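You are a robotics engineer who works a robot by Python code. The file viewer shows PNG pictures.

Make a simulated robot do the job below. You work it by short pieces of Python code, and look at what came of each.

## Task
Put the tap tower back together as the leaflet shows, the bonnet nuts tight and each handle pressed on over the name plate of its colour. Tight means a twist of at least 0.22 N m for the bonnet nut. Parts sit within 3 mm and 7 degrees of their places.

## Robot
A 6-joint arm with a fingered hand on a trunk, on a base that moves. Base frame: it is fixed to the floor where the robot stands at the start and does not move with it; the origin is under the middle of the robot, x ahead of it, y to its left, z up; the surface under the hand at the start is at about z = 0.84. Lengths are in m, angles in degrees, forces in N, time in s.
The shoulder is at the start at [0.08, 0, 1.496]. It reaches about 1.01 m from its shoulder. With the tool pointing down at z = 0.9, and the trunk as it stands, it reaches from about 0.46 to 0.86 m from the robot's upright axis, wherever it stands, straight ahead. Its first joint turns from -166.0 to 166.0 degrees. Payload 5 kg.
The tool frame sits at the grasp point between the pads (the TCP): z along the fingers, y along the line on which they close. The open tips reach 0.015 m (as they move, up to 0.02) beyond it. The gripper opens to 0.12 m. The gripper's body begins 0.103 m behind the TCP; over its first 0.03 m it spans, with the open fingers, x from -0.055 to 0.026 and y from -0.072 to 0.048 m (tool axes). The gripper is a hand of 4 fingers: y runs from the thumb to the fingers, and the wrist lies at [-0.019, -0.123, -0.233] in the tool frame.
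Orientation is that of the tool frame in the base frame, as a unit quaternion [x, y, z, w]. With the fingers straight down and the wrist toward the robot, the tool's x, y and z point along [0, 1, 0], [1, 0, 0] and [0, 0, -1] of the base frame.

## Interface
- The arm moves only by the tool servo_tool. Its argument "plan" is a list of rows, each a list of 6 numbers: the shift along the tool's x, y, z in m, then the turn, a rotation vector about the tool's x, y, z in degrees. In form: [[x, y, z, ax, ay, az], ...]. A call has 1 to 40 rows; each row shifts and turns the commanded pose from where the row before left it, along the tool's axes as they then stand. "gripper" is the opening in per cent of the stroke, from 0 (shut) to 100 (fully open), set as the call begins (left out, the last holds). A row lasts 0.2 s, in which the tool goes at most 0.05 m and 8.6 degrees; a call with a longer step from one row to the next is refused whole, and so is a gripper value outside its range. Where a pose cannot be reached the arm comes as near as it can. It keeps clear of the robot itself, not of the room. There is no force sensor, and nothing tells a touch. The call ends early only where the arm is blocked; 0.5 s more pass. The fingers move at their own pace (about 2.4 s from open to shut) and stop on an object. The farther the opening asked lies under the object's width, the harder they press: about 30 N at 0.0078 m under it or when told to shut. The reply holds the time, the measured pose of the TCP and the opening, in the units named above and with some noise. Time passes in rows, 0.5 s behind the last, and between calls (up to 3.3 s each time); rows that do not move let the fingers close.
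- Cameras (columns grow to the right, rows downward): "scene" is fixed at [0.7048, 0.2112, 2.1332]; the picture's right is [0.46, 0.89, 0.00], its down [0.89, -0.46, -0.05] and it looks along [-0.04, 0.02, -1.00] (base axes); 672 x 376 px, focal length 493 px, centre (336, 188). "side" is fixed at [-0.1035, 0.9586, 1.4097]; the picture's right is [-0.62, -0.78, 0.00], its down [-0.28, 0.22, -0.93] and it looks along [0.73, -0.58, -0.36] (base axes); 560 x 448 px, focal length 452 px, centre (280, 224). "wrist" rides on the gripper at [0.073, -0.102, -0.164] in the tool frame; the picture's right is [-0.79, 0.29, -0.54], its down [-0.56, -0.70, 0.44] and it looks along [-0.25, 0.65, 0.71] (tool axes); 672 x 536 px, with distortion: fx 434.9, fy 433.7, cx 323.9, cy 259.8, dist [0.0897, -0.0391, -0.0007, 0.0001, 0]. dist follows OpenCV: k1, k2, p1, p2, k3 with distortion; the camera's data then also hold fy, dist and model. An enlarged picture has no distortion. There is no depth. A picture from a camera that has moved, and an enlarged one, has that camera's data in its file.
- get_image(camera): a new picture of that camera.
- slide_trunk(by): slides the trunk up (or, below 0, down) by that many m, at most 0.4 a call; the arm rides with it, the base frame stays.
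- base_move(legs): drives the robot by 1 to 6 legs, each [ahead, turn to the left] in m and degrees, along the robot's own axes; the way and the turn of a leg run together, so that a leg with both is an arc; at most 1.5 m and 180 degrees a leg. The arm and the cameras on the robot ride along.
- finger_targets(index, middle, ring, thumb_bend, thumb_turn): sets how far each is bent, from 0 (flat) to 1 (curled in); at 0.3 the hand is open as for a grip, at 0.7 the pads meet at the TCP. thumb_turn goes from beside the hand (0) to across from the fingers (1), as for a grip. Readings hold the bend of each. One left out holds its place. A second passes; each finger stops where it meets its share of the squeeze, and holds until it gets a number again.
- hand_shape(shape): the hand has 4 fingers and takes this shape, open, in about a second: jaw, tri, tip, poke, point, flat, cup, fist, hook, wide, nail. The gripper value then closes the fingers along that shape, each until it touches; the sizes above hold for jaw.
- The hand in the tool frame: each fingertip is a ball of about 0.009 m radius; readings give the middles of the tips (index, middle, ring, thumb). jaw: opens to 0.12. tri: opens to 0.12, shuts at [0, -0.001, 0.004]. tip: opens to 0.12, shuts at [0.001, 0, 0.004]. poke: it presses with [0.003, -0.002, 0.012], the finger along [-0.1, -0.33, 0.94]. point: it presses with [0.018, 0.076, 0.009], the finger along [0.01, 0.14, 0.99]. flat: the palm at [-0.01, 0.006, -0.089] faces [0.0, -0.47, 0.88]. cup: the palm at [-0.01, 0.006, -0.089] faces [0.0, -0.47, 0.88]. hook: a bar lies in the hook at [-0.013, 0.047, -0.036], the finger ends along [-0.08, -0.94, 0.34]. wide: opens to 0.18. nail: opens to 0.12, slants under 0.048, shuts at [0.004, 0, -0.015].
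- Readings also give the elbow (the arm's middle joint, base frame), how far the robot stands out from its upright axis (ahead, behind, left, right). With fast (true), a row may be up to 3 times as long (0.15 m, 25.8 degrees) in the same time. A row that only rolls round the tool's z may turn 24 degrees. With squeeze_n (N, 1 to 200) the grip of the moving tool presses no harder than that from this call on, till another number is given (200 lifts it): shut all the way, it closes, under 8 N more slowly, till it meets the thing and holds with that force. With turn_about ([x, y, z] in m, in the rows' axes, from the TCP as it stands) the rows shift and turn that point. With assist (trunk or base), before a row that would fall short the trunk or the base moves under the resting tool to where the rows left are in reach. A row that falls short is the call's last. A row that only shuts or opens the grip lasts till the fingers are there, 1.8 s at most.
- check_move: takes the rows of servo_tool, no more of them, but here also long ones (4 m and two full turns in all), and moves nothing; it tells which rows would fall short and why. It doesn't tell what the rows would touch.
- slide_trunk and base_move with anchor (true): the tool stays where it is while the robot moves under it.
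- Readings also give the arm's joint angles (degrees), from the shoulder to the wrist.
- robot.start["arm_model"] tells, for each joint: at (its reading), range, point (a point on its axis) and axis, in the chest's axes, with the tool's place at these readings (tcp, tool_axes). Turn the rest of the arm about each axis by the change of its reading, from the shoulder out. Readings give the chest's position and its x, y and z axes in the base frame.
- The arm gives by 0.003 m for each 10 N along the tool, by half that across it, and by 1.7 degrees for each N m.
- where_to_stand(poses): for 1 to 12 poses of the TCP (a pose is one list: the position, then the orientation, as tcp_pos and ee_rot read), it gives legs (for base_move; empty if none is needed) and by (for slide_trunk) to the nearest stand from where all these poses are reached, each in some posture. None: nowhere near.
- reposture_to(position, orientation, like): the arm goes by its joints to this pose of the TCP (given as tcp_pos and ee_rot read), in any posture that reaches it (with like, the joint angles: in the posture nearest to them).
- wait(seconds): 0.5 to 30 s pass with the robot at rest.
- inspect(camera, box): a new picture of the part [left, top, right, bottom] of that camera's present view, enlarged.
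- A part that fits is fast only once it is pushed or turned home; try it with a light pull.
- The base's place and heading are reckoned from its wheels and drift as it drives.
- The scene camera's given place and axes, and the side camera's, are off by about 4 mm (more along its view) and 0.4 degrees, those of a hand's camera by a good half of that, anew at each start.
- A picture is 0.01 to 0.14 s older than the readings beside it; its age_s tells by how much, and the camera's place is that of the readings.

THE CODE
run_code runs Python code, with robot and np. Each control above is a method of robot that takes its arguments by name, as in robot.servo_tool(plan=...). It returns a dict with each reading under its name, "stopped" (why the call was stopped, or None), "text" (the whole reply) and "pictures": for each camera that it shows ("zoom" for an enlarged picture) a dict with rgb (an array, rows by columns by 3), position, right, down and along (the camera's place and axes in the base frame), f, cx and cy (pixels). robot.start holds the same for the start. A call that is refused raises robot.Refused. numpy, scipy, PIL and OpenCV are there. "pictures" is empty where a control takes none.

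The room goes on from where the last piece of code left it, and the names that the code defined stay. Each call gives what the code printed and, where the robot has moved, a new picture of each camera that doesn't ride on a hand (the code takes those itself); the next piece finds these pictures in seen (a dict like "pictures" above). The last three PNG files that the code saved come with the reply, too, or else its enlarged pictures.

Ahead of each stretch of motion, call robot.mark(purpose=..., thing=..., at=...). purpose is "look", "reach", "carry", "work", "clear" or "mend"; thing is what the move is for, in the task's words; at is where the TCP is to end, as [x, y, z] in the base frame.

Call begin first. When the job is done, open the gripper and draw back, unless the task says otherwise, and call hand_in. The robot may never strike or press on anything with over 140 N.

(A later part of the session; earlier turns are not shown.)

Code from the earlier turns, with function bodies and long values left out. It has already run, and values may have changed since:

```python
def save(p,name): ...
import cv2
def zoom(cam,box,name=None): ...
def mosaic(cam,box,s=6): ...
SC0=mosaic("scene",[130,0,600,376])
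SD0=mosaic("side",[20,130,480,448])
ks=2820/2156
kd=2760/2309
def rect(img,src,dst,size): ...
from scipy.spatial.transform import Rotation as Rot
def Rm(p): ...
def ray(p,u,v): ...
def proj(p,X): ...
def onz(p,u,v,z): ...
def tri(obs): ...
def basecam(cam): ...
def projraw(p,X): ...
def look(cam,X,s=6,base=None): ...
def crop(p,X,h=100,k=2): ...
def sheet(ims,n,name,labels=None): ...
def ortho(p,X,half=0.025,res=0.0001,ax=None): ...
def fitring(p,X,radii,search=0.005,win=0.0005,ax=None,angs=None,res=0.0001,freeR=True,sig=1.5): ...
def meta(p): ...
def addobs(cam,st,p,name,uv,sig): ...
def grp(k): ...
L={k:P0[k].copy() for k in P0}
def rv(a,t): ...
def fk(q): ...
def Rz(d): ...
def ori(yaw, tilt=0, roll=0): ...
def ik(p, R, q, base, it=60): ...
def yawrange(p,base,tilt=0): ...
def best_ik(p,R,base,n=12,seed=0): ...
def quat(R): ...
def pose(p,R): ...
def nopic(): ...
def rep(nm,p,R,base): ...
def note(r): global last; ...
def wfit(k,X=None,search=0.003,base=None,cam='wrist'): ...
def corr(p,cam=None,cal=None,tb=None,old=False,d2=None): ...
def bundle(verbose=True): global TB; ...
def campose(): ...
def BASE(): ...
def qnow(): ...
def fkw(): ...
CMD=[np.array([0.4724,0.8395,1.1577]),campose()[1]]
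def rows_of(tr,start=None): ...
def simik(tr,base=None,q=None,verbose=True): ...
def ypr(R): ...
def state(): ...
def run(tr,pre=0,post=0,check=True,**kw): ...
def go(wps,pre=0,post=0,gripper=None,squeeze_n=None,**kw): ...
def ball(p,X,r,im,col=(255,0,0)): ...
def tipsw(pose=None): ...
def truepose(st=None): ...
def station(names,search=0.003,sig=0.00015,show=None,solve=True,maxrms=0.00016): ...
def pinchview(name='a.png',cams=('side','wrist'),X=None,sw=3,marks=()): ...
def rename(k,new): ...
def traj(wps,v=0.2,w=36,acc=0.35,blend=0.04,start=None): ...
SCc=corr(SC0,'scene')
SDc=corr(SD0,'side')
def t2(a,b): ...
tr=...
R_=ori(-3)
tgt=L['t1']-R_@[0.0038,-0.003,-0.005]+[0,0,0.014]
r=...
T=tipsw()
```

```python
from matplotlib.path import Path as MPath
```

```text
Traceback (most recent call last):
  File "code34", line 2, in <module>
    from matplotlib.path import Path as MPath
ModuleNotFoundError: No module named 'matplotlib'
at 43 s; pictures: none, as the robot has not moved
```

```python
from scipy.optimize import minimize
# profiles: closed polygons (r,z) in mm, z=0 top face; 'e' = indices whose circles are used as edges; 's' = silhouette segments
MOD={}
def ringmod(ro,ri,h,co,ci):
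    return dict(P=np.array([(ri+ci,0),(ro-co,0),(ro,-co),(ro,-h+co),(ro-co,-h),(ri+ci,-h),(ri,-h+ci),(ri,-ci)])*1e-3,e=[0,1,2,3,6,7],s=[(2,3)])
MOD['s']=ringmod(9.0,3.4,8,0.7,0.9)
MOD['t']=dict(P=np.array([(10.35,0),(12.2,0),(13,-0.8),(13,-24),(0,-24),(0,-22),(9.45,-22),(9.45,-0.9)])*1e-3,e=[0,1,2,7],s=[(2,3)])
def inside(P,r,z):
    ins=np.zeros(r.shape,bool); n=len(P)
    for i in range(n):
        (r1,z1),(r2,z2)=P[i],P[(i+1)%n]
        if z1==z2: continue
        ins^=((z1>z)!=(z2>z))&(r<(r2-r1)*(z-z1)/(z2-z1)+r1)
    return ins
def frame(a):
    a=np.array(a,float);a/=np.linalg.norm(a); e1=np.cross([0,1,0],a); e1/=np.linalg.norm(e1); return np.c_[e1,np.cross(a,e1),a]
def blocked(m,X,a,W,cam,t0=0.0008):
    d=cam-W; d/=np.linalg.norm(d,axis=1)[:,None]; t=np.r_[np.arange(t0,0.012,0.0004),np.arange(0.012,0.08,0.001)]
    Q=(W[:,None]+d[:,None]*t[None,:,None]-X)@frame(a)
    return inside(m['P'],np.hypot(Q[...,0],Q[...,1])+0.00004,Q[...,2]).any(1)
def mpoints(m,X,a,cam,step=0.0006):
    F=frame(a); c=F.T@(cam-X); pts=[];tans=[]
    for i in m['e']:
        r,z=m['P'][i]; th=np.linspace(0,2*np.pi,max(16,int(2*np.pi*r/step)),endpoint=False)
        pts.append(np.c_[r*np.cos(th),r*np.sin(th),z+0*th]); tans.append(np.c_[-np.sin(th),np.cos(th),0*th])
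    for i,j in m['s']:
        (r1,z1),(r2,z2)=m['P'][i],m['P'][j]; ph=np.arctan2(c[1],c[0]); rho=np.hypot(c[0],c[1]); k=(r2-r1)/(z2-z1)
        cs=(r1+k*(c[2]-z1))/rho
        if abs(cs)<1:
            for sg in(-1,1):
                th=ph+sg*np.arccos(cs); t=np.linspace(0,1,max(3,int(abs(z2-z1)/step))); r=r1+(r2-r1)*t
                pts.append(np.c_[r*np.cos(th),r*np.sin(th),z1+(z2-z1)*t]); tt=np.array([k*np.cos(th),k*np.sin(th),1]); tans.append(np.tile(tt/np.linalg.norm(tt),(len(t),1)))
    pts=np.concatenate(pts);tans=np.concatenate(tans); v=~blocked(m,X,a,X+pts@F.T,cam)
    return pts[v],tans[v]
def fingermask(rgb):
    f=cv2.GaussianBlur(rgb,(0,0),1.5).astype(float); r,g,b=f[...,0],f[...,1],f[...,2]
    m=((g>r*1.07+1)&(g>b*0.88)&(g>38)&(g<r*1.75)).astype(np.uint8)
    m=cv2.morphologyEx(m,cv2.MORPH_OPEN,np.ones((5,5),np.uint8)); return cv2.dilate(m,np.ones((7,7),np.uint8))>0
def prep(q,mask=True):
    q=dict(q); q['G']={}; q['mask']=fingermask(q['rgb']) if mask else np.zeros(q['rgb'].shape[:2],bool); return q
def grads(q,s):
    s=round(max(s,0.7),1)
    if s not in q['G']:
        F=cv2.GaussianBlur(np.sqrt(q['rgb'].astype(np.float32)+4),(0,0),s); q['G'][s]=(cv2.Sobel(F,cv2.CV_32F,1,0,ksize=1)*s,cv2.Sobel(F,cv2.CV_32F,0,1,ksize=1)*s)
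    return q['G'][s]
def samp(im,uv): return cv2.remap(im,(uv[:,0:1]-0.5).astype(np.float32),(uv[:,1:2]-0.5).astype(np.float32),cv2.INTER_LINEAR)[:,0]
def fitmodel(m,X,a,views,dof='xyz+a',occ=(),sigs=(0.0005,0.00025,0.0001),pri=None,X0=None,a0=None,grid=0):
    X=np.array(X,float);a=np.array(a,float)/np.linalg.norm(a); X0=X.copy() if X0 is None else X0; a0=a.copy() if a0 is None else a0
    if dof=='img': Bm=Rm(views[0])[:,:2]
    elif dof.startswith('xyz'): Bm=np.eye(3)
    else: Bm=np.eye(3)[:,:2]
    nb=Bm.shape[1]; na=2 if dof.endswith('+a') else 0
    for si,sg in enumerate(sigs):
        D=[]
        for q in views:
            cam=np.array(q['position']); pts,tans=mpoints(m,X,a,cam); W=X+pts@frame(a).T; uv=proj(q,W)
            H_,W_=q['mask'].shape; ok=(uv[:,0]>3)&(uv[:,0]<W_-3)&(uv[:,1]>3)&(uv[:,1]<H_-3)
            ok[ok]&=~q['mask'][uv[ok,1].astype(int),uv[ok,0].astype(int)]
            for (m2,X2,a2) in occ: ok&=~blocked(m2,X2,a2,W,cam,0.0003)
            if ok.sum()<5: continue
            pts=pts[ok];W=W[ok];t2_=proj(q,W+1e-4*tans[ok]@frame(a).T)-uv[ok]; ln=np.linalg.norm(t2_,axis=1); n=np.c_[-t2_[:,1],t2_[:,0]]/ln[:,None]
            sc=q['f']/((X-cam)@q['along']); D.append((q,pts,n,grads(q,sg*sc),ln/(1e-4*sc),Rm(q)))
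        F0_=frame(a)
        def un(x):
            aa=a+(F0_[:,:2]@x[nb:]*0.1 if na else 0); return X+Bm@x[:nb]*1e-3,aa/np.linalg.norm(aa)
        def cost(x):
            X_,a_=un(x); F=frame(a_); s=0
            for q,pts,n,(gx,gy),wt,Rq in D:
                c=(X_+pts@F.T-q['position'])@Rq; uv=c[:,:2]/c[:,2:]*q['f']+[q['cx'],q['cy']]
                ax_,ay_=samp(gx,uv),samp(gy,uv)
                gn=np.linalg.norm(ax_*n[:,:1]+ay_*n[:,1:],axis=1); gt=np.linalg.norm(-ax_*n[:,1:]+ay_*n[:,:1],axis=1)
                s+=(np.sqrt(np.maximum(gn-0.7*gt,0)+0.02)*wt).sum()/wt.sum()*q.get('w',1)
            if pri: s-=0.01*(np.sum(((X_-X0)/pri[0])**2)+np.sum(((a_-a0)/pri[1])**2))
            return -s
        x=np.zeros(nb+na)
        if si==0 and grid:
            import itertools
            g=np.arange(-grid,grid+.01,0.5 if nb==2 else 0.75); c=[np.r_[v,np.zeros(na)] for v in itertools.product(*[g]*nb)]; x=min(c,key=cost)
        so=minimize(cost,x,method='Nelder-Mead',options=dict(initial_simplex=np.vstack([x,x+np.eye(len(x))*sg*1.5e3]),xatol=0.005,fatol=1e-5,maxfev=1500)); X,a=un(so.x)
    return X,a,-so.fun
def overlay(q,items,X=None,h=None,size=520):
    if X is not None:
        hp=h*q['f']/((X-q['position'])@q['along']); q=crop(q,X,size/2/(size/2/hp),size/2/hp)
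    im=q['rgb'].copy(); im=(255*(im/255.)**0.75).astype(np.uint8)
    for j,(m,X_,a) in enumerate(items):
        pts,_=mpoints(m,X_,a,np.array(q['position']),0.0009); W=X_+pts@frame(a).T; ok=np.ones(len(W),bool)
        for j2,(m2,X2,a2) in enumerate(items):
            if j2!=j: ok&=~blocked(m2,X2,a2,W,np.array(q['position']),0.0003)
        for u in proj(q,W[ok]): cv2.circle(im,(int(u[0]*16-8),int(u[1]*16-8)),14,[(255,0,0),(255,255,0),(0,255,0),(255,0,255)][j],-1,cv2.LINE_AA,4)
    return im[:size,:size]
UP=np.array([0,0,1.])
def views(X,sw=4,cams=('side','wrist')): return [prep(corr(look(c,X,s=sw if c=='wrist' else 6))) for c in cams]
def shiftcam(q,d): q['position']=q['position']-d
p,R=campose(); Xs=p+R@[0.0038,-0.003,-0.013]
V=views((Xs+L['t1'])/2); V1=[dict(v) for v in V]
for q in V:
    X,a,s=fitmodel(MOD['t'],L['t1'],UP,[q],'img',occ=[(MOD['s'],Xs,UP)],grid=3); print(q['cam'],(X-L['t1'])*1e3,s); shiftcam(q,X-L['t1'])
X,a,s=fitmodel(MOD['s'],Xs,UP,V,'xyz+a',grid=3); print((X-Xs)*1e3,(X-L['t1'])*1e3,a,s)
sheet([overlay(q,[(MOD['t'],L['t1'],UP),(MOD['s'],X,a)],(X+L['t1'])/2,0.024,700) for q in V],2,'a.png')
```

```text
side [-0.1324 -0.4625  0.4738] 1.1942028346401876
wrist [ 0.0882 -1.7106  0.771 ] 0.8907489837641587
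[-0.1402  1.5028 -1.2304] [-0.0113 -0.0072 19.9908] [-0.2054  0.0169  0.9785] 1.6785921188962363
at 43 s; pictures: a.png
```

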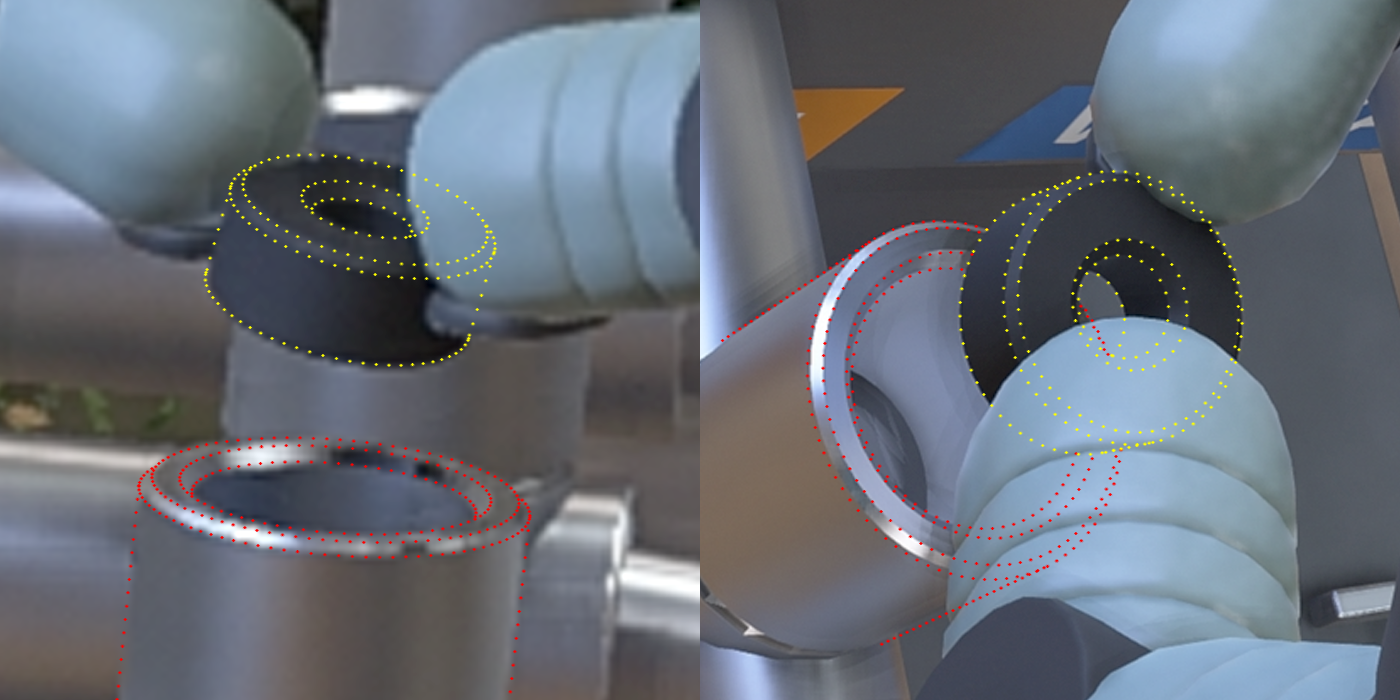

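```python
def rot_between(a,b):
    v=np.cross(a,b); s=np.linalg.norm(v); return np.eye(3) if s<1e-9 else rv(v/s,np.arctan2(s,np.dot(a,b)))
def measure(kind,tapk,Xg,ag=UP,tapm='t',sw=4,name='a.png',h=0.024,grid=3,extra=(),cams=('side','wrist'),pri=None,center=None):
    Xt=L[tapk]; cen=(Xg+Xt)/2 if center is None else center
    V=views(cen,sw,cams); sh=[]
    for q in V:
        X,a,s=fitmodel(MOD[tapm],Xt,UP,[q],'img',occ=[(MOD[kind],Xg,ag)]+list(extra),grid=3 if q['cam']=='wrist' else 1); sh.append(((X-Xt)*1e3).round(2)); shiftcam(q,X-Xt)
    X,a,s=fitmodel(MOD[kind],Xg,ag,V,'xyz+a',grid=grid,occ=[(MOD[tapm],Xt,UP)],pri=pri)
    hb=MOD[kind]['P'][:,1].min()
    print('shifts',sh,'| top',((X-Xt)*1e3).round(2),'bottom',((X+a*hb-Xt)*1e3).round(2),'axis',a.round(3),'tilt',np.degrees(np.arccos(a[2])).round(1),'score',round(s,2))
    sheet([overlay(q,[(MOD[tapm],Xt,UP),(MOD[kind],X,a)]+list(extra),cen,h,560) for q in V],len(V),name)
    global LV; LV=V
    return X,a
def place_pose(X,a,Xd,ad=UP,frac=1.0,pivot=0.0):
    # new commanded pose that takes the held part from (X,a) to (Xd,ad); pivot: point along the axis that is matched
    dR=Rot.from_rotvec(Rot.from_matrix(rot_between(a,ad)).as_rotvec()*frac).as_matrix()
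    A=X+a*pivot; B=Xd+ad*pivot
    return B+dR@(CMD[0]-A),dR@CMD[1]
MOD['t']['P'][2:4,0]=0.01285
r=note(robot.slide_trunk(by=0.075,anchor=True)); state()
Xs,As=measure('s','t1',X,a)
```

```text
t 44.2 cmd [0.5476 0.0379 1.085 ] [-3. -0.  0.] | read-cmd [ 0.4 -1.7 -0.2] cam-cmd [ 0.5 -0.4 -2.1] [-0.09 -0.1   0.07] fk-cmd [ 0.   0.2 -0.2] chest 1.5271
  grip 0.0101 tips [0.0052, 0.0118, -0.0154] [0.0028, -0.0184, -0.0152] stopped None
shifts [array([-0.16, -0.47,  0.43]), array([ 0.41, -0.27,  0.48])] | top [ 0.22 -0.46 18.68] bottom [ 1.82 -0.59 10.84] axis [-0.199  0.016  0.98 ] tilt 11.5 score 1.68
at 44 s; pictures: scene, side, a.png
```

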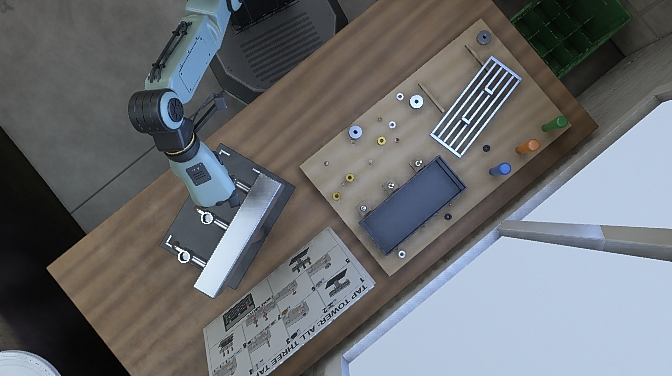

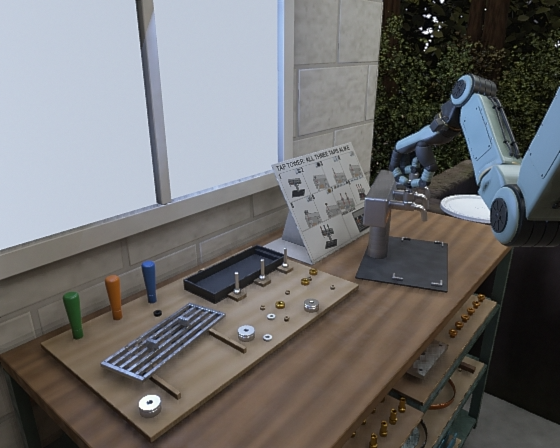

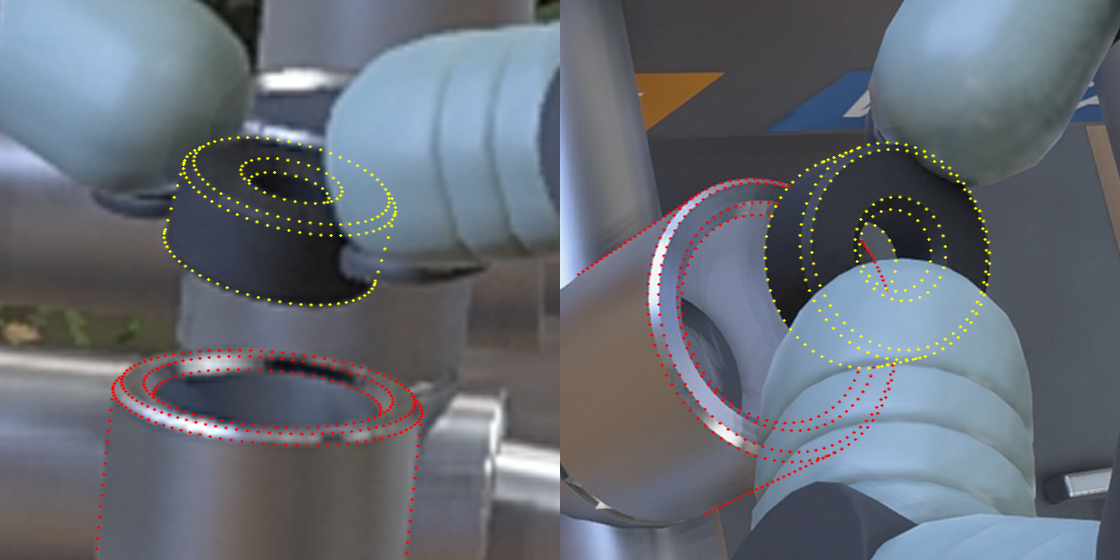

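```python
Xd=L['t1']+[0,0,0.0105]
r=go([place_pose(Xs,As,Xd)],v=0.03,w=15)
Xs,As=measure('s','t1',Xd,grid=2.25)
```

```text
rows 7 ikerr 0.0 maxdq 2 limit margin 14 min elbow z 1.16 sv 0.175 q_end [  37.   25.   98.   14. -101.  -28.]
t 46.0 cmd [0.5454 0.0386 1.0764] [ -3.  -11.5   0.3] | read-cmd [1.3 0.5 0.4] cam-cmd [ 2.   0.4 -1.2] [ 0.15 -0.21  0.07] fk-cmd [0.5 0.3 1.1] chest 1.527
  grip 0.0096 tips [0.0052, 0.0132, -0.014] [0.0033, -0.0182, -0.0169] stopped None
shifts [array([-0.15, -0.49,  0.49]), array([1.16, 0.19, 0.61])] | top [ 1.46  0.41 11.4 ] bottom [1.2  0.46 3.41] axis [ 0.033 -0.006  0.999] tilt 1.9 score 1.55
at 46 s; pictures: scene, side, a.png
```

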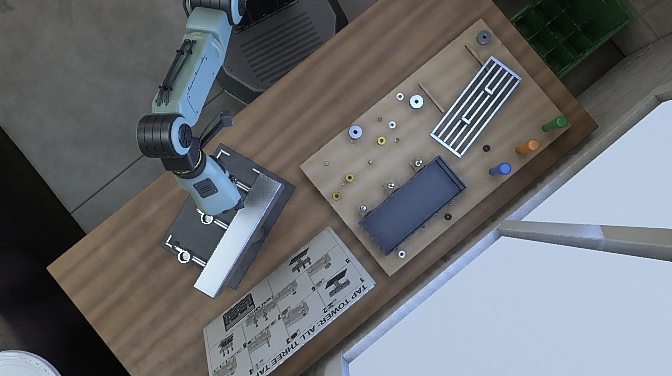

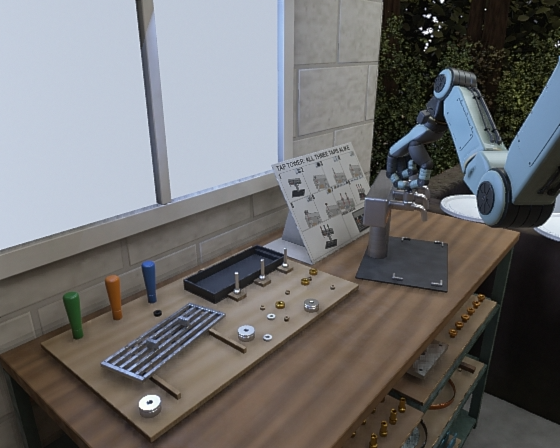

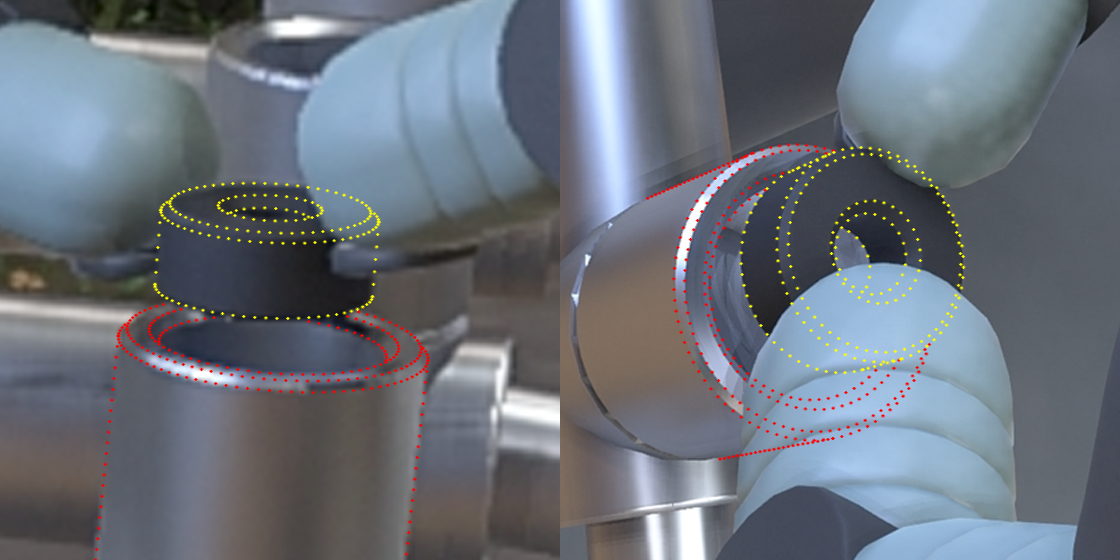

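```python
r=go([(CMD[0]+[-0.0013,-0.0005,-0.002],CMD[1]),(CMD[0]+[-0.0013,-0.0005,-0.0052],CMD[1])],v=0.01,blend=0.001)
Xs,As=measure('s','t1',L['t1']+[0,0,0.0065],grid=1.5)
```

```text
rows 3 ikerr 0.0 maxdq 0 limit margin 14 min elbow z 1.17 sv 0.175 q_end [  37.   25.   98.   14. -101.  -28.]
t 46.9 cmd [0.5441 0.0381 1.0712] [ -3.  -11.5   0.3] | read-cmd [2.3 0.  0.8] cam-cmd [ 2.3 -0.9  0.1] [-0.03 -0.33 -0.03] fk-cmd [ 0.6 -0.   2. ] chest 1.5271
  grip 0.01 tips [0.0054, 0.0119, -0.0146] [0.0033, -0.0182, -0.0169] stopped None
shifts [array([-0.12, -0.45,  0.47]), array([ 1.41, -1.09,  1.19])] | top [-0.37  0.14  7.59] bottom [-0.49  0.22 -0.41] axis [ 0.015 -0.01   1.   ] tilt 1.0 score 1.6
at 47 s; pictures: scene, side, a.png
```

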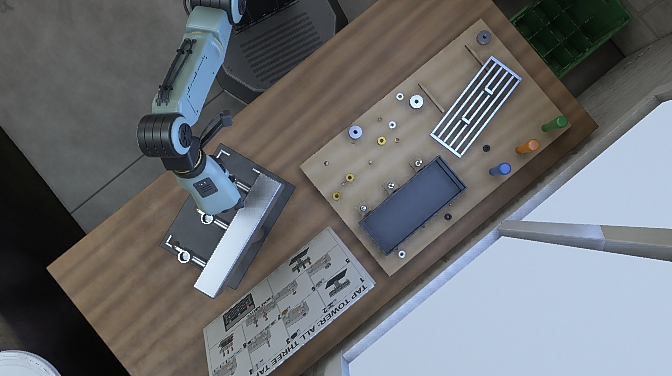

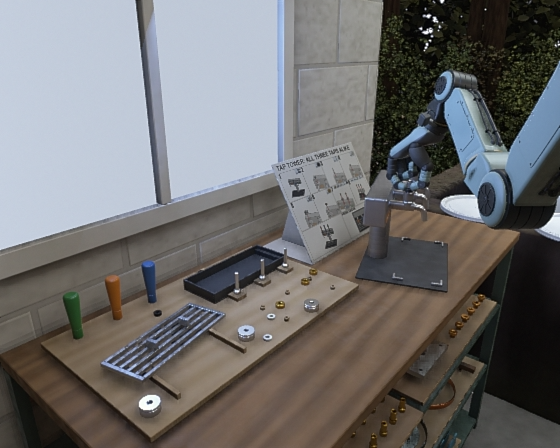

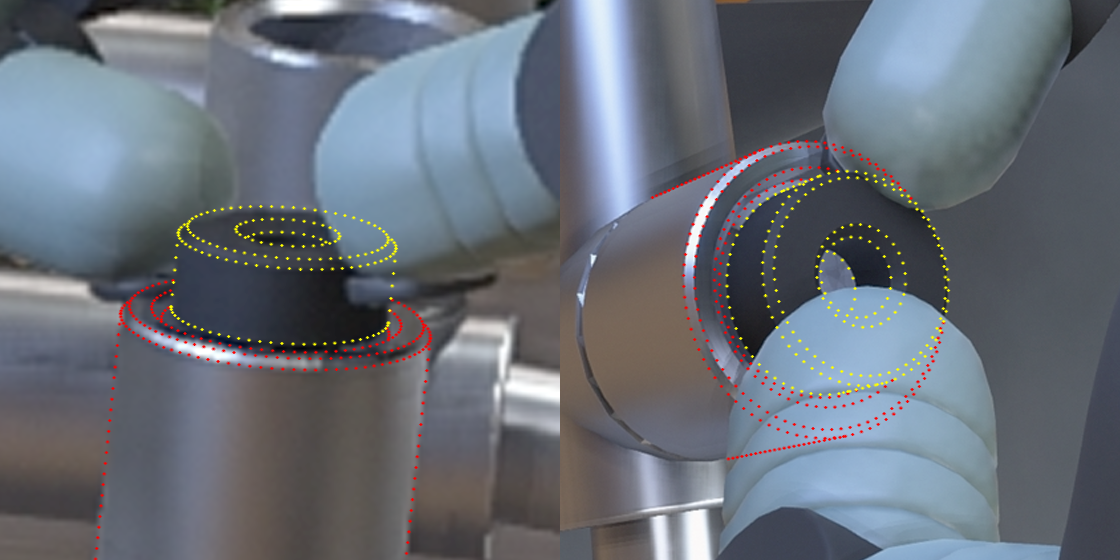

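```python
r=run([(CMD[0]+[0.0005,-0.0002,-0.001],CMD[1])])
Xs,As=measure('s','t1',L['t1']+[0,0,0.007],grid=1.5,name='b.png')
robot.mark(purpose="clear",thing="black seal for the first tap",at=list(CMD[0]))
r=run([],post=1,gripper=19)
pinchview(X=L['t1'],sw=4)
```

```text
rows 1 ikerr 0.0 maxdq 0 limit margin 14 min elbow z 1.17 sv 0.175 q_end [  37.   25.   98.   14. -101.  -28.]
t 47.3 cmd [0.5446 0.0379 1.0702] [ -3.  -11.5   0.3] | read-cmd [2.  0.1 1.5] cam-cmd [ 2.  -0.8  0.8] [-0.   -0.36 -0.03] fk-cmd [0.2 0.2 2.4] chest 1.5271
  grip 0.0099 tips [0.0054, 0.0119, -0.0146] [0.0033, -0.0182, -0.0169] stopped None
shifts [array([-0.14, -0.46,  0.45]), array([ 1.38, -1.09,  1.17])] | top [-0.25 -0.11  6.97] bottom [-0.12 -0.09 -1.03] axis [-0.016 -0.003  1.   ] tilt 1.0 score 1.67
t 48.8 cmd [0.5446 0.0379 1.0702] [ -3.  -11.5   0.3] | read-cmd [ 0.   1.1 -0.1] cam-cmd [ 1.4  0.1 -1.9] [ 0.18 -0.26 -0.01] fk-cmd [-0.3  1.1  0.4] chest 1.527
  grip 0.0246 tips [0.004, 0.0225, -0.014] [0.0027, -0.0224, -0.0172] stopped None
at 49 s; pictures: scene, side, b.png, a.png
```

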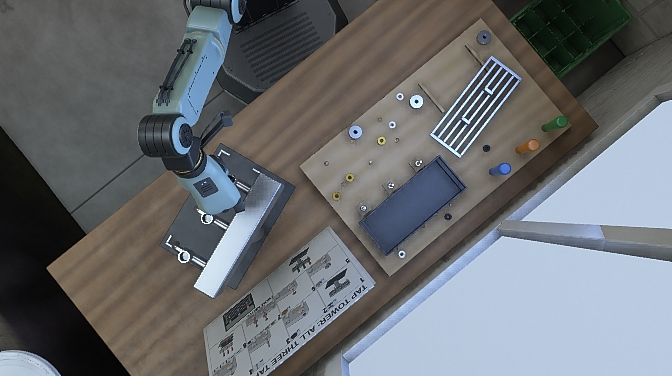

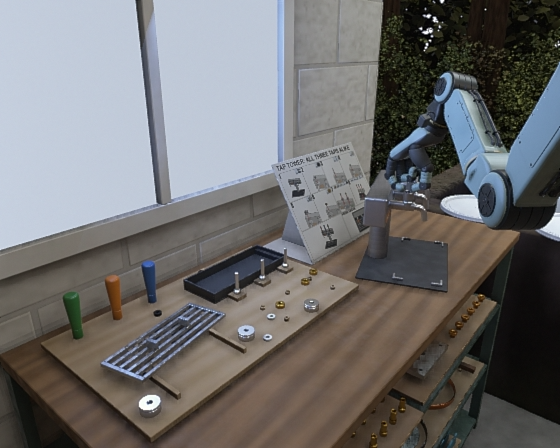

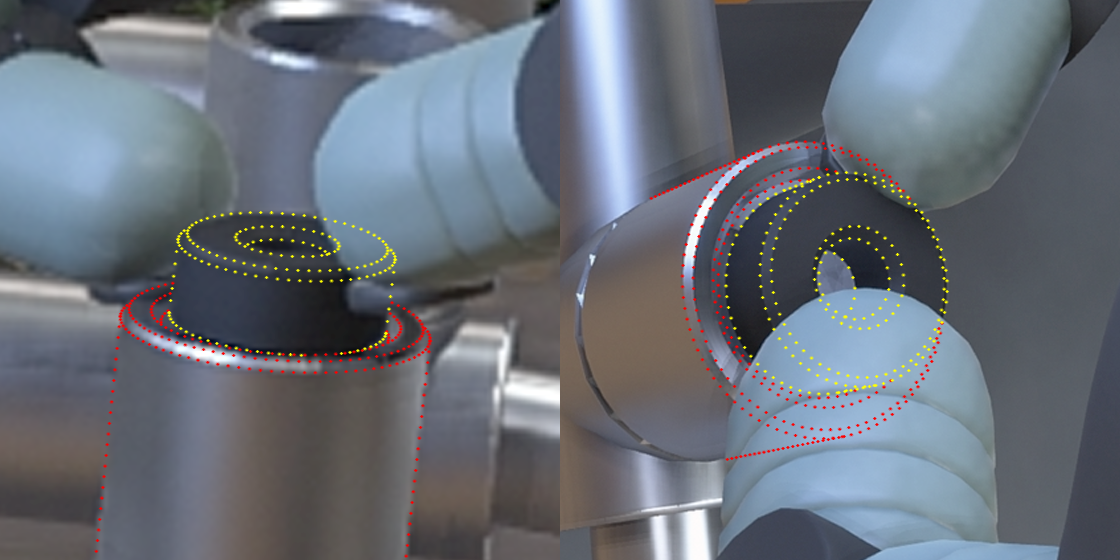

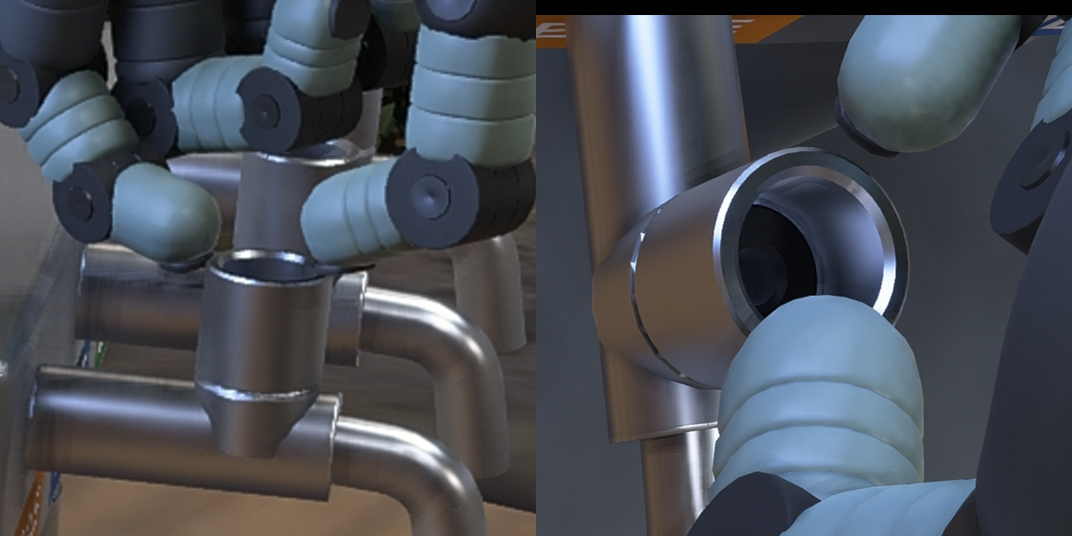

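```python
q=views(L['t1']-[0,0,0.008],4,('wrist',))[0]
X,a,s=fitmodel(MOD['t'],L['t1'],UP,[q],'img',grid=3); shiftcam(q,X-L['t1'])
sheet([overlay(q,[(MOD['t'],L['t1'],UP),(MOD['s'],L['t1']-[0,0,d],UP)],L['t1'],0.018,400) for d in(0.012,0.014,0.016)],3,'b.png',['12','14','16'])
R_=ori(0); PINN=np.array([0.004,-0.002,-0.0157])
G=L['lC']-[0,0,0.007]; tgt=G-R_@PINN
robot.mark(purpose="reach",thing="lever for the first tap",at=list(tgt))
r=go([(CMD[0]+[0,0,0.04],ori(-2,-6),0.12),([0.60,0.22,1.105],R_),(tgt+[0,0,0.05],R_),(tgt,R_,0.05)],blend=[0.025,0.08,0.03,0],gripper=16)
T=tipsw(); pinchview(marks=[(T[0]+T[3])/2,L['lC']],sw=2.5)
```

```text
rows 18 ikerr 0.0 maxdq 9 limit margin 13 min elbow z 1.15 sv 0.114 q_end [  8.  28.  60.   5. -51.  -9.]
t 52.8 cmd [0.7382 0.2762 0.8999] [ 0. -0.  0.] | read-cmd [ 1.5 -0.4 -1.8] cam-cmd [-0.4 -1.1 -2.6] [-0.06  0.33 -0.04] fk-cmd [-0.3  0.4 -0.4] chest 1.527
  grip 0.0199 tips [0.0047, 0.0195, -0.0139] [0.0029, -0.0198, -0.0149] stopped None
at 53 s; pictures: scene, side, b.png, a.png
```

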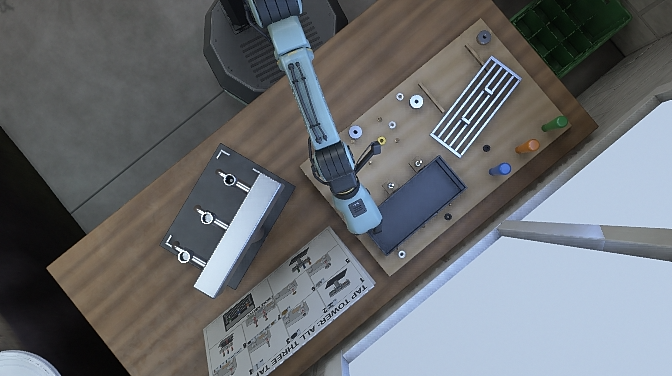

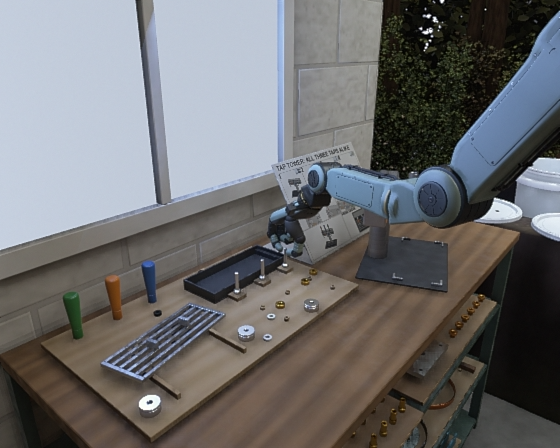

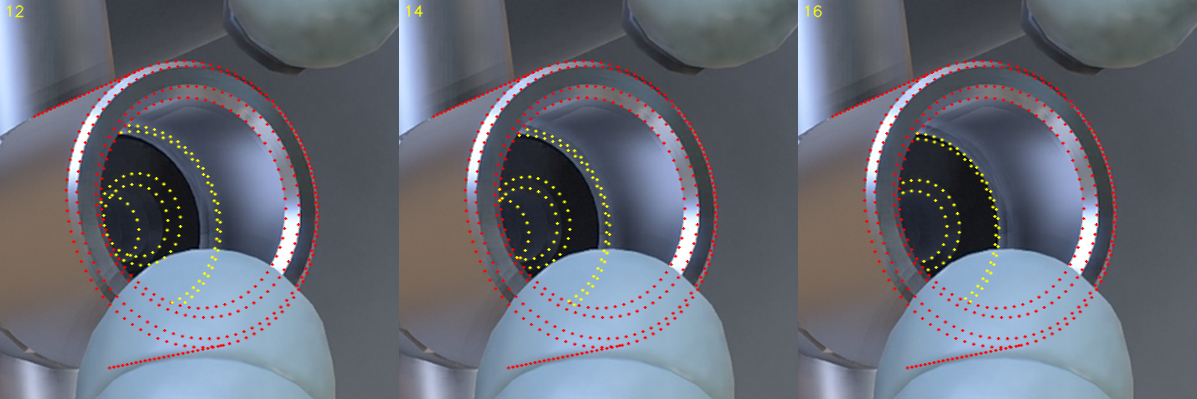

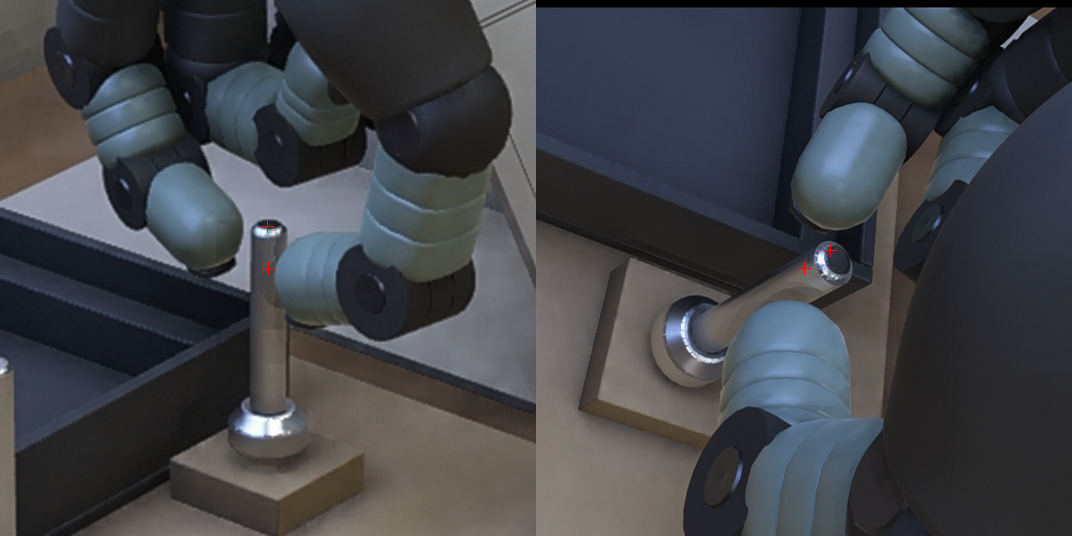

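```python
def levermod(rs=3.9,rt=2.4,ct=1.6,z1=43.5,r1=5.6,z2=47,rb=8.7,z3=51,z4=54.5,rstub=3,z5=61):
    return dict(P=np.array([(0,0),(rt,0),(rs,-ct),(rs,-z1),(r1,-z1),(rb,-z2),(rb,-z3),(r1,-z4),(rstub,-z4),(rstub,-z5),(0,-z5)])*1e-3,e=[1,2,3,4,5,6,7],s=[(2,3),(4,5),(5,6),(6,7)])
MOD['l']=levermod()
V=views(L['lC']-[0,0,0.028],3)
for q in V:
    X,a,s=fitmodel(MOD['l'],L['lC'],UP,[q],'img',grid=3 if q['cam']=='wrist' else 1); print((X-L['lC'])*1e3,s); shiftcam(q,X-L['lC'])
sheet([overlay(q,[(MOD['l'],L['lC'],UP)],L['lC']-[0,0,0.028],0.034,750) for q in V],2,'a.png')
```

```text
[-0.0272 -0.2376  0.3257] 1.2476130782534753
[-0.7717 -1.9302 -0.0118] 0.8776253595243924
at 53 s; pictures: a.png
```

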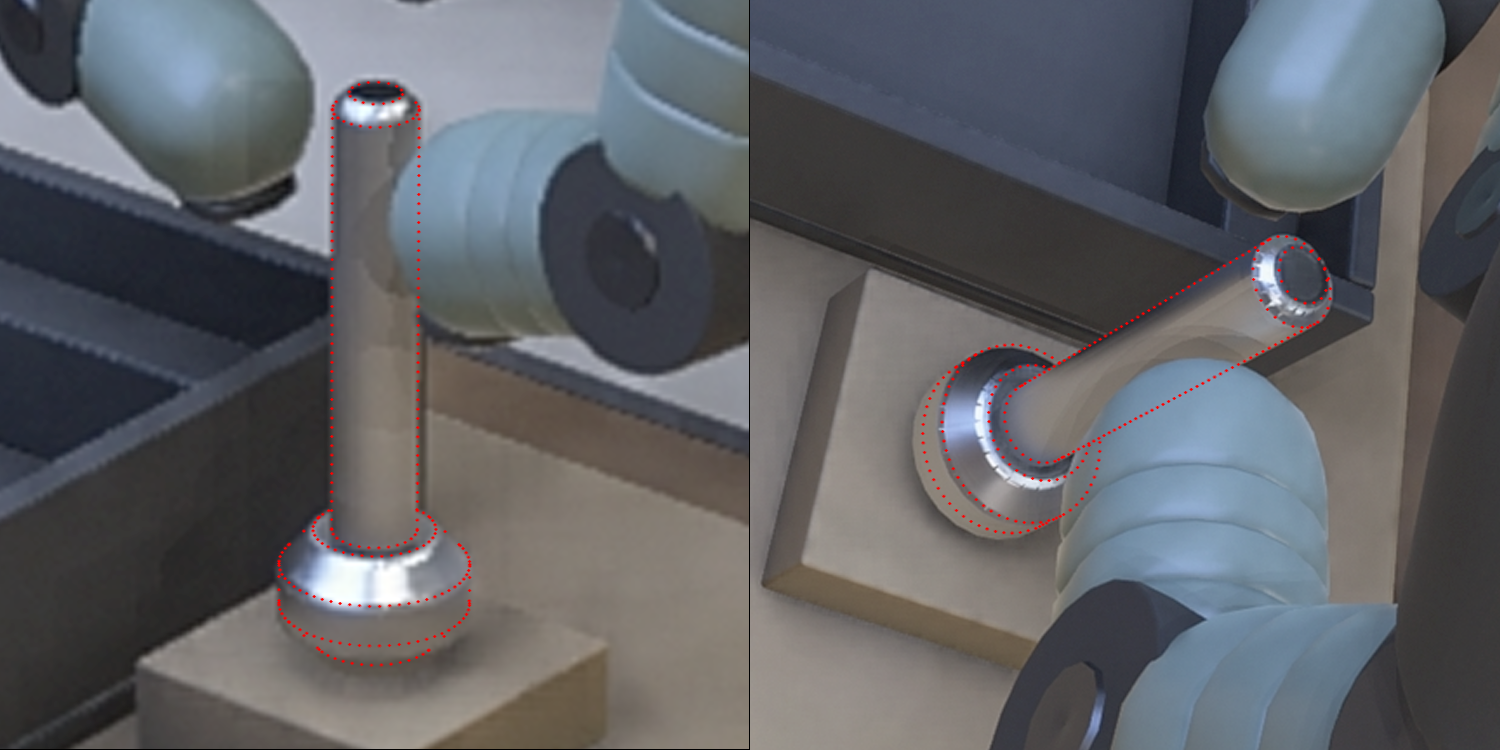

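```python
MOD['l']=levermod(rs=4.0,rb=8.9,z3=52.3,z4=55.8,z5=62)
r=run([(CMD[0]+[-0.0003,-0.0009,0],CMD[1])],post=1,gripper=0,squeeze_n=8)
print(r['fingertips'])
robot.mark(purpose="carry",thing="lever for the first tap",at=[0.548,0.04,1.11])
r=go([(CMD[0]+[0,0,0.03],CMD[1])],v=0.05)
def held(kind,Xg,ag=UP,sw=3,h=0.034,name='a.png',grid=3,cen=None,cams=('side','wrist'),pri=None):
    hb=MOD[kind]['P'][:,1].min(); cen=Xg+ag*hb/2 if cen is None else cen
    V=views(cen,sw,cams); X,a,s=fitmodel(MOD[kind],Xg,ag,V,'xyz+a',grid=grid,pri=pri); p,R=campose()
    print('held',X,'d',((X-Xg)*1e3).round(1),'axis',a.round(3),'tilt',np.degrees(np.arccos(a[2])).round(1),'tool',(R.T@(X-p)).round(4),'score',round(s,2))
    sheet([overlay(q,[(MOD[kind],X,a)],cen,h,560) for q in V],len(V),name); return X,a
Xl,Al=held('l',L['lC']+[0,0,0.03],h=0.04,sw=2.5)
```

```text
rows 1 ikerr 0.0 maxdq 0 limit margin 58 min elbow z 1.18 sv 0.114 q_end [  8.  28.  60.   5. -51.  -9.]
t 54.7 cmd [0.7379 0.2753 0.8999] [ 0. -0.  0.] | read-cmd [ 0.5 -1.3 -0.6] cam-cmd [ 1.9  0.9 -1.5] [-0.13  0.19 -0.07] fk-cmd [ 0.5 -0.   0.9] chest 1.527
  grip 0.003 tips [0.0064, 0.009, -0.0151] [0.0028, -0.0122, -0.0165] stopped None
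[[0.0064, 0.009, -0.0151], [-0.0109, -0.0034, -0.067], [-0.0329, -0.0075, -0.0741], [0.0028, -0.0122, -0.0165]]
rows 4 ikerr 0.1 maxdq 2 limit margin 58 min elbow z 1.18 sv 0.117 q_end [  8.  27.  66.   5. -57.  -8.]
t 56.0 cmd [0.7379 0.2753 0.9299] [ 0. -0.  0.] | read-cmd [ 0.1 -0.2 -0.2] cam-cmd [ 0.9  1.  -1.2] [-0.07  0.3   0.  ] fk-cmd [-0.5  1.5  0.8] chest 1.527
  grip 0.0027 tips [0.0064, 0.009, -0.0151] [0.0028, -0.0122, -0.0165] stopped None
held [0.7356 0.2817 0.9557] d [-0.6  1.5  3.1] axis [0.037 0.012 0.999] tilt 2.2 tool [ 0.0053 -0.0033 -0.027 ] score 1.86
at 56 s; pictures: scene, side, a.png
```

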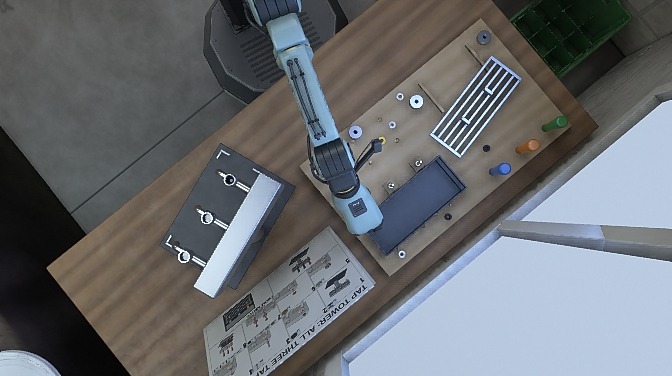

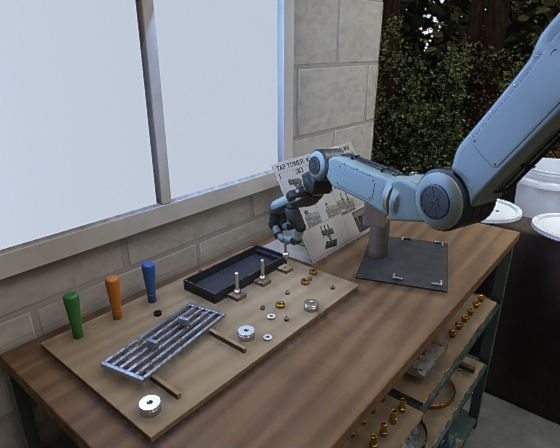

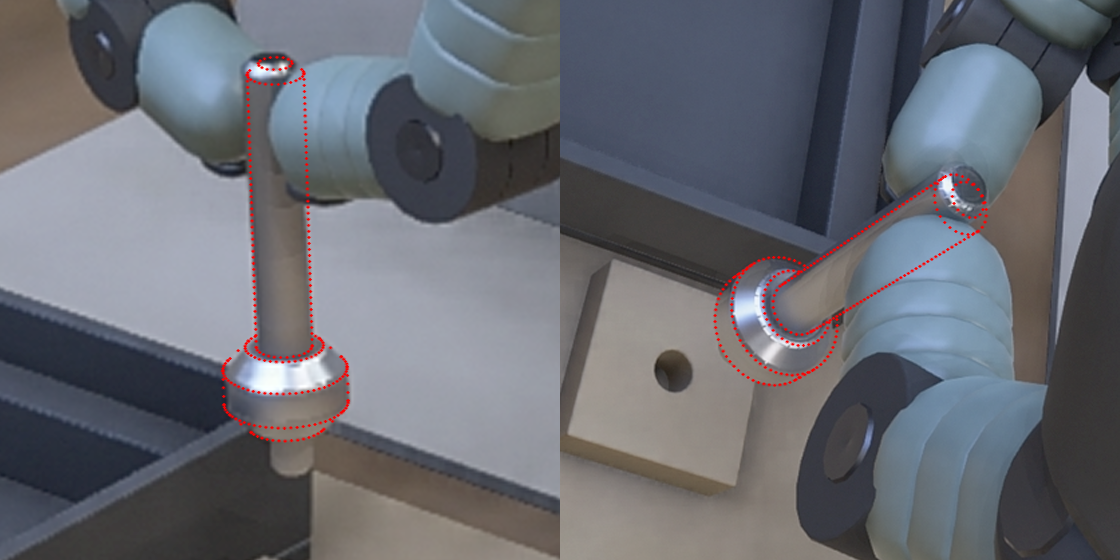

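```python
MOD['l']=levermod(rs=4.0,rb=8.9,z3=52.3,z4=55.8,z5=64); MOD['l']['e']+=[9]; MOD['l']['s']+=[(8,9)]
R_=ori(-3,3); off=np.array([0.005,-0.002,-0.026]); top=L['t1']+[0,0,0.074]; tgt=top-R_@off
r=go([([0.72,0.275,1.02],ori(0,1)),([0.59,0.21,1.145],R_),(tgt+[0,0,0.018],R_,0.15),(tgt,R_,0.05)],blend=[0.06,0.06,0.015,0],acc=0.25)
Xl,Al=measure('l','t1',top,sw=2,h=0.052,center=L['t1']+[0,0,0.03])
```

```text
rows 17 ikerr 0.1 maxdq 8 limit margin 16 min elbow z 1.15 sv 0.129 q_end [ 41.  21. 109.  23. -96. -28.]
t 59.8 cmd [0.5479 0.0367 1.1241] [-3.  3.  0.] | read-cmd [0.5 0.2 0.6] cam-cmd [ 1.6 -1.3 -0.5] [0.1  0.08 0.  ] fk-cmd [0.3 0.9 0.6] chest 1.527
  grip 0.0023 tips [0.0059, 0.0076, -0.0152] [0.0028, -0.0122, -0.0165] stopped None
shifts [array([-0.17, -0.47,  0.41]), array([ 1.11, -1.92,  1.91])] | top [ 2.01  1.03 71.77] bottom [-0.21  0.84  7.81] axis [0.035 0.003 0.999] tilt 2.0 score 2.17
at 60 s; pictures: scene, side, a.png
```

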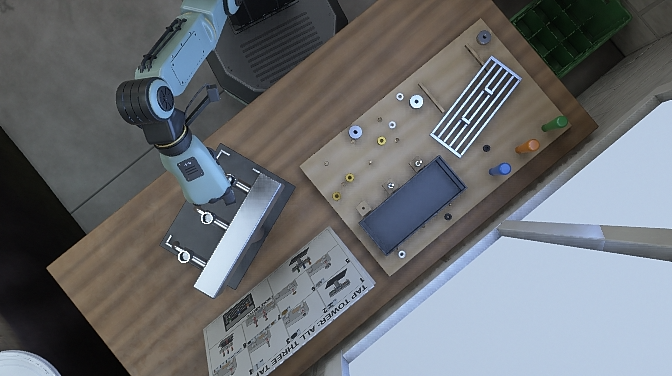

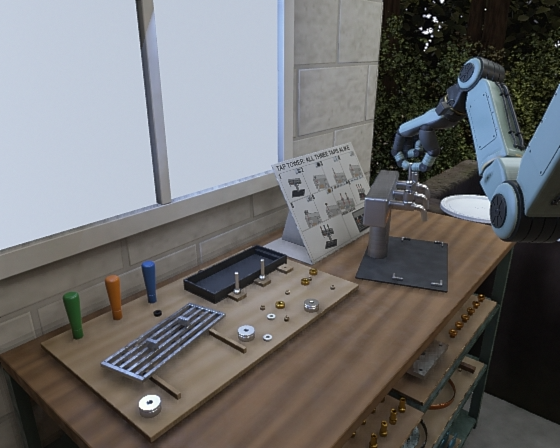

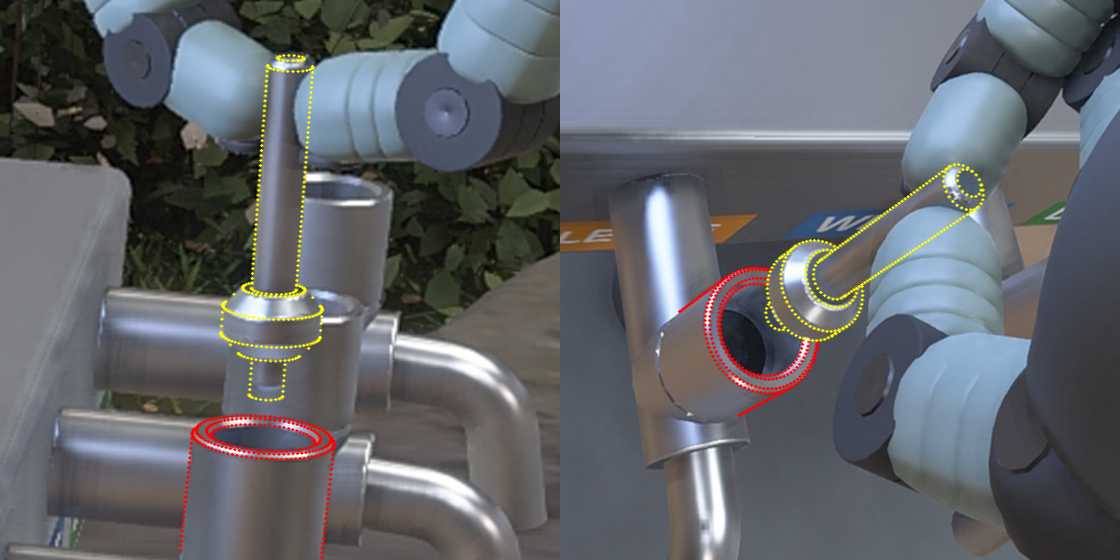

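```python
MOD['l']['P'][9:,1]=-0.063
p1=place_pose(Xl,Al,L['t1']+[0,0,0.062]); p2=place_pose(Xl,Al,L['t1']+[0,0,0.0405])
r=go([(p1[0],p1[1],0.03),(p2[0],p2[1],0.02)],blend=0.003,w=15)
print(r['chest axes'])
Xl,Al=measure('l','t1',L['t1']+[0,0,0.0415],sw=2.5,h=0.036,center=L['t1']+[0,0,0.016])
```

```text
rows 8 ikerr 0.1 maxdq 2 limit margin 20 min elbow z 1.15 sv 0.167 q_end [ 42.  17. 108.  25. -90. -30.]
t 61.8 cmd [0.5467 0.0358 1.0929] [-3.   5.   0.3] | read-cmd [ 2.4  0.3 -0.8] cam-cmd [ 2.  -0.4 -1.1] [-0.17 -0.1   0.13] fk-cmd [2.  0.2 1. ] chest 1.527
  grip 0.002 tips [0.0055, 0.0079, -0.0154] [0.0039, -0.0133, -0.0162] stopped None
[[0.9999, 0.011, 0.0], [-0.011, 0.9999, 0.0], [0.0, 0.0, 1.0]]
shifts [array([-0.15, -0.44,  0.41]), array([ 0.31, -1.  ,  0.77])] | top [ 1.36  0.36 40.44] bottom [  0.51   0.55 -22.55] axis [ 0.013 -0.003  1.   ] tilt 0.8 score 1.68
at 62 s; pictures: scene, side, a.png
```

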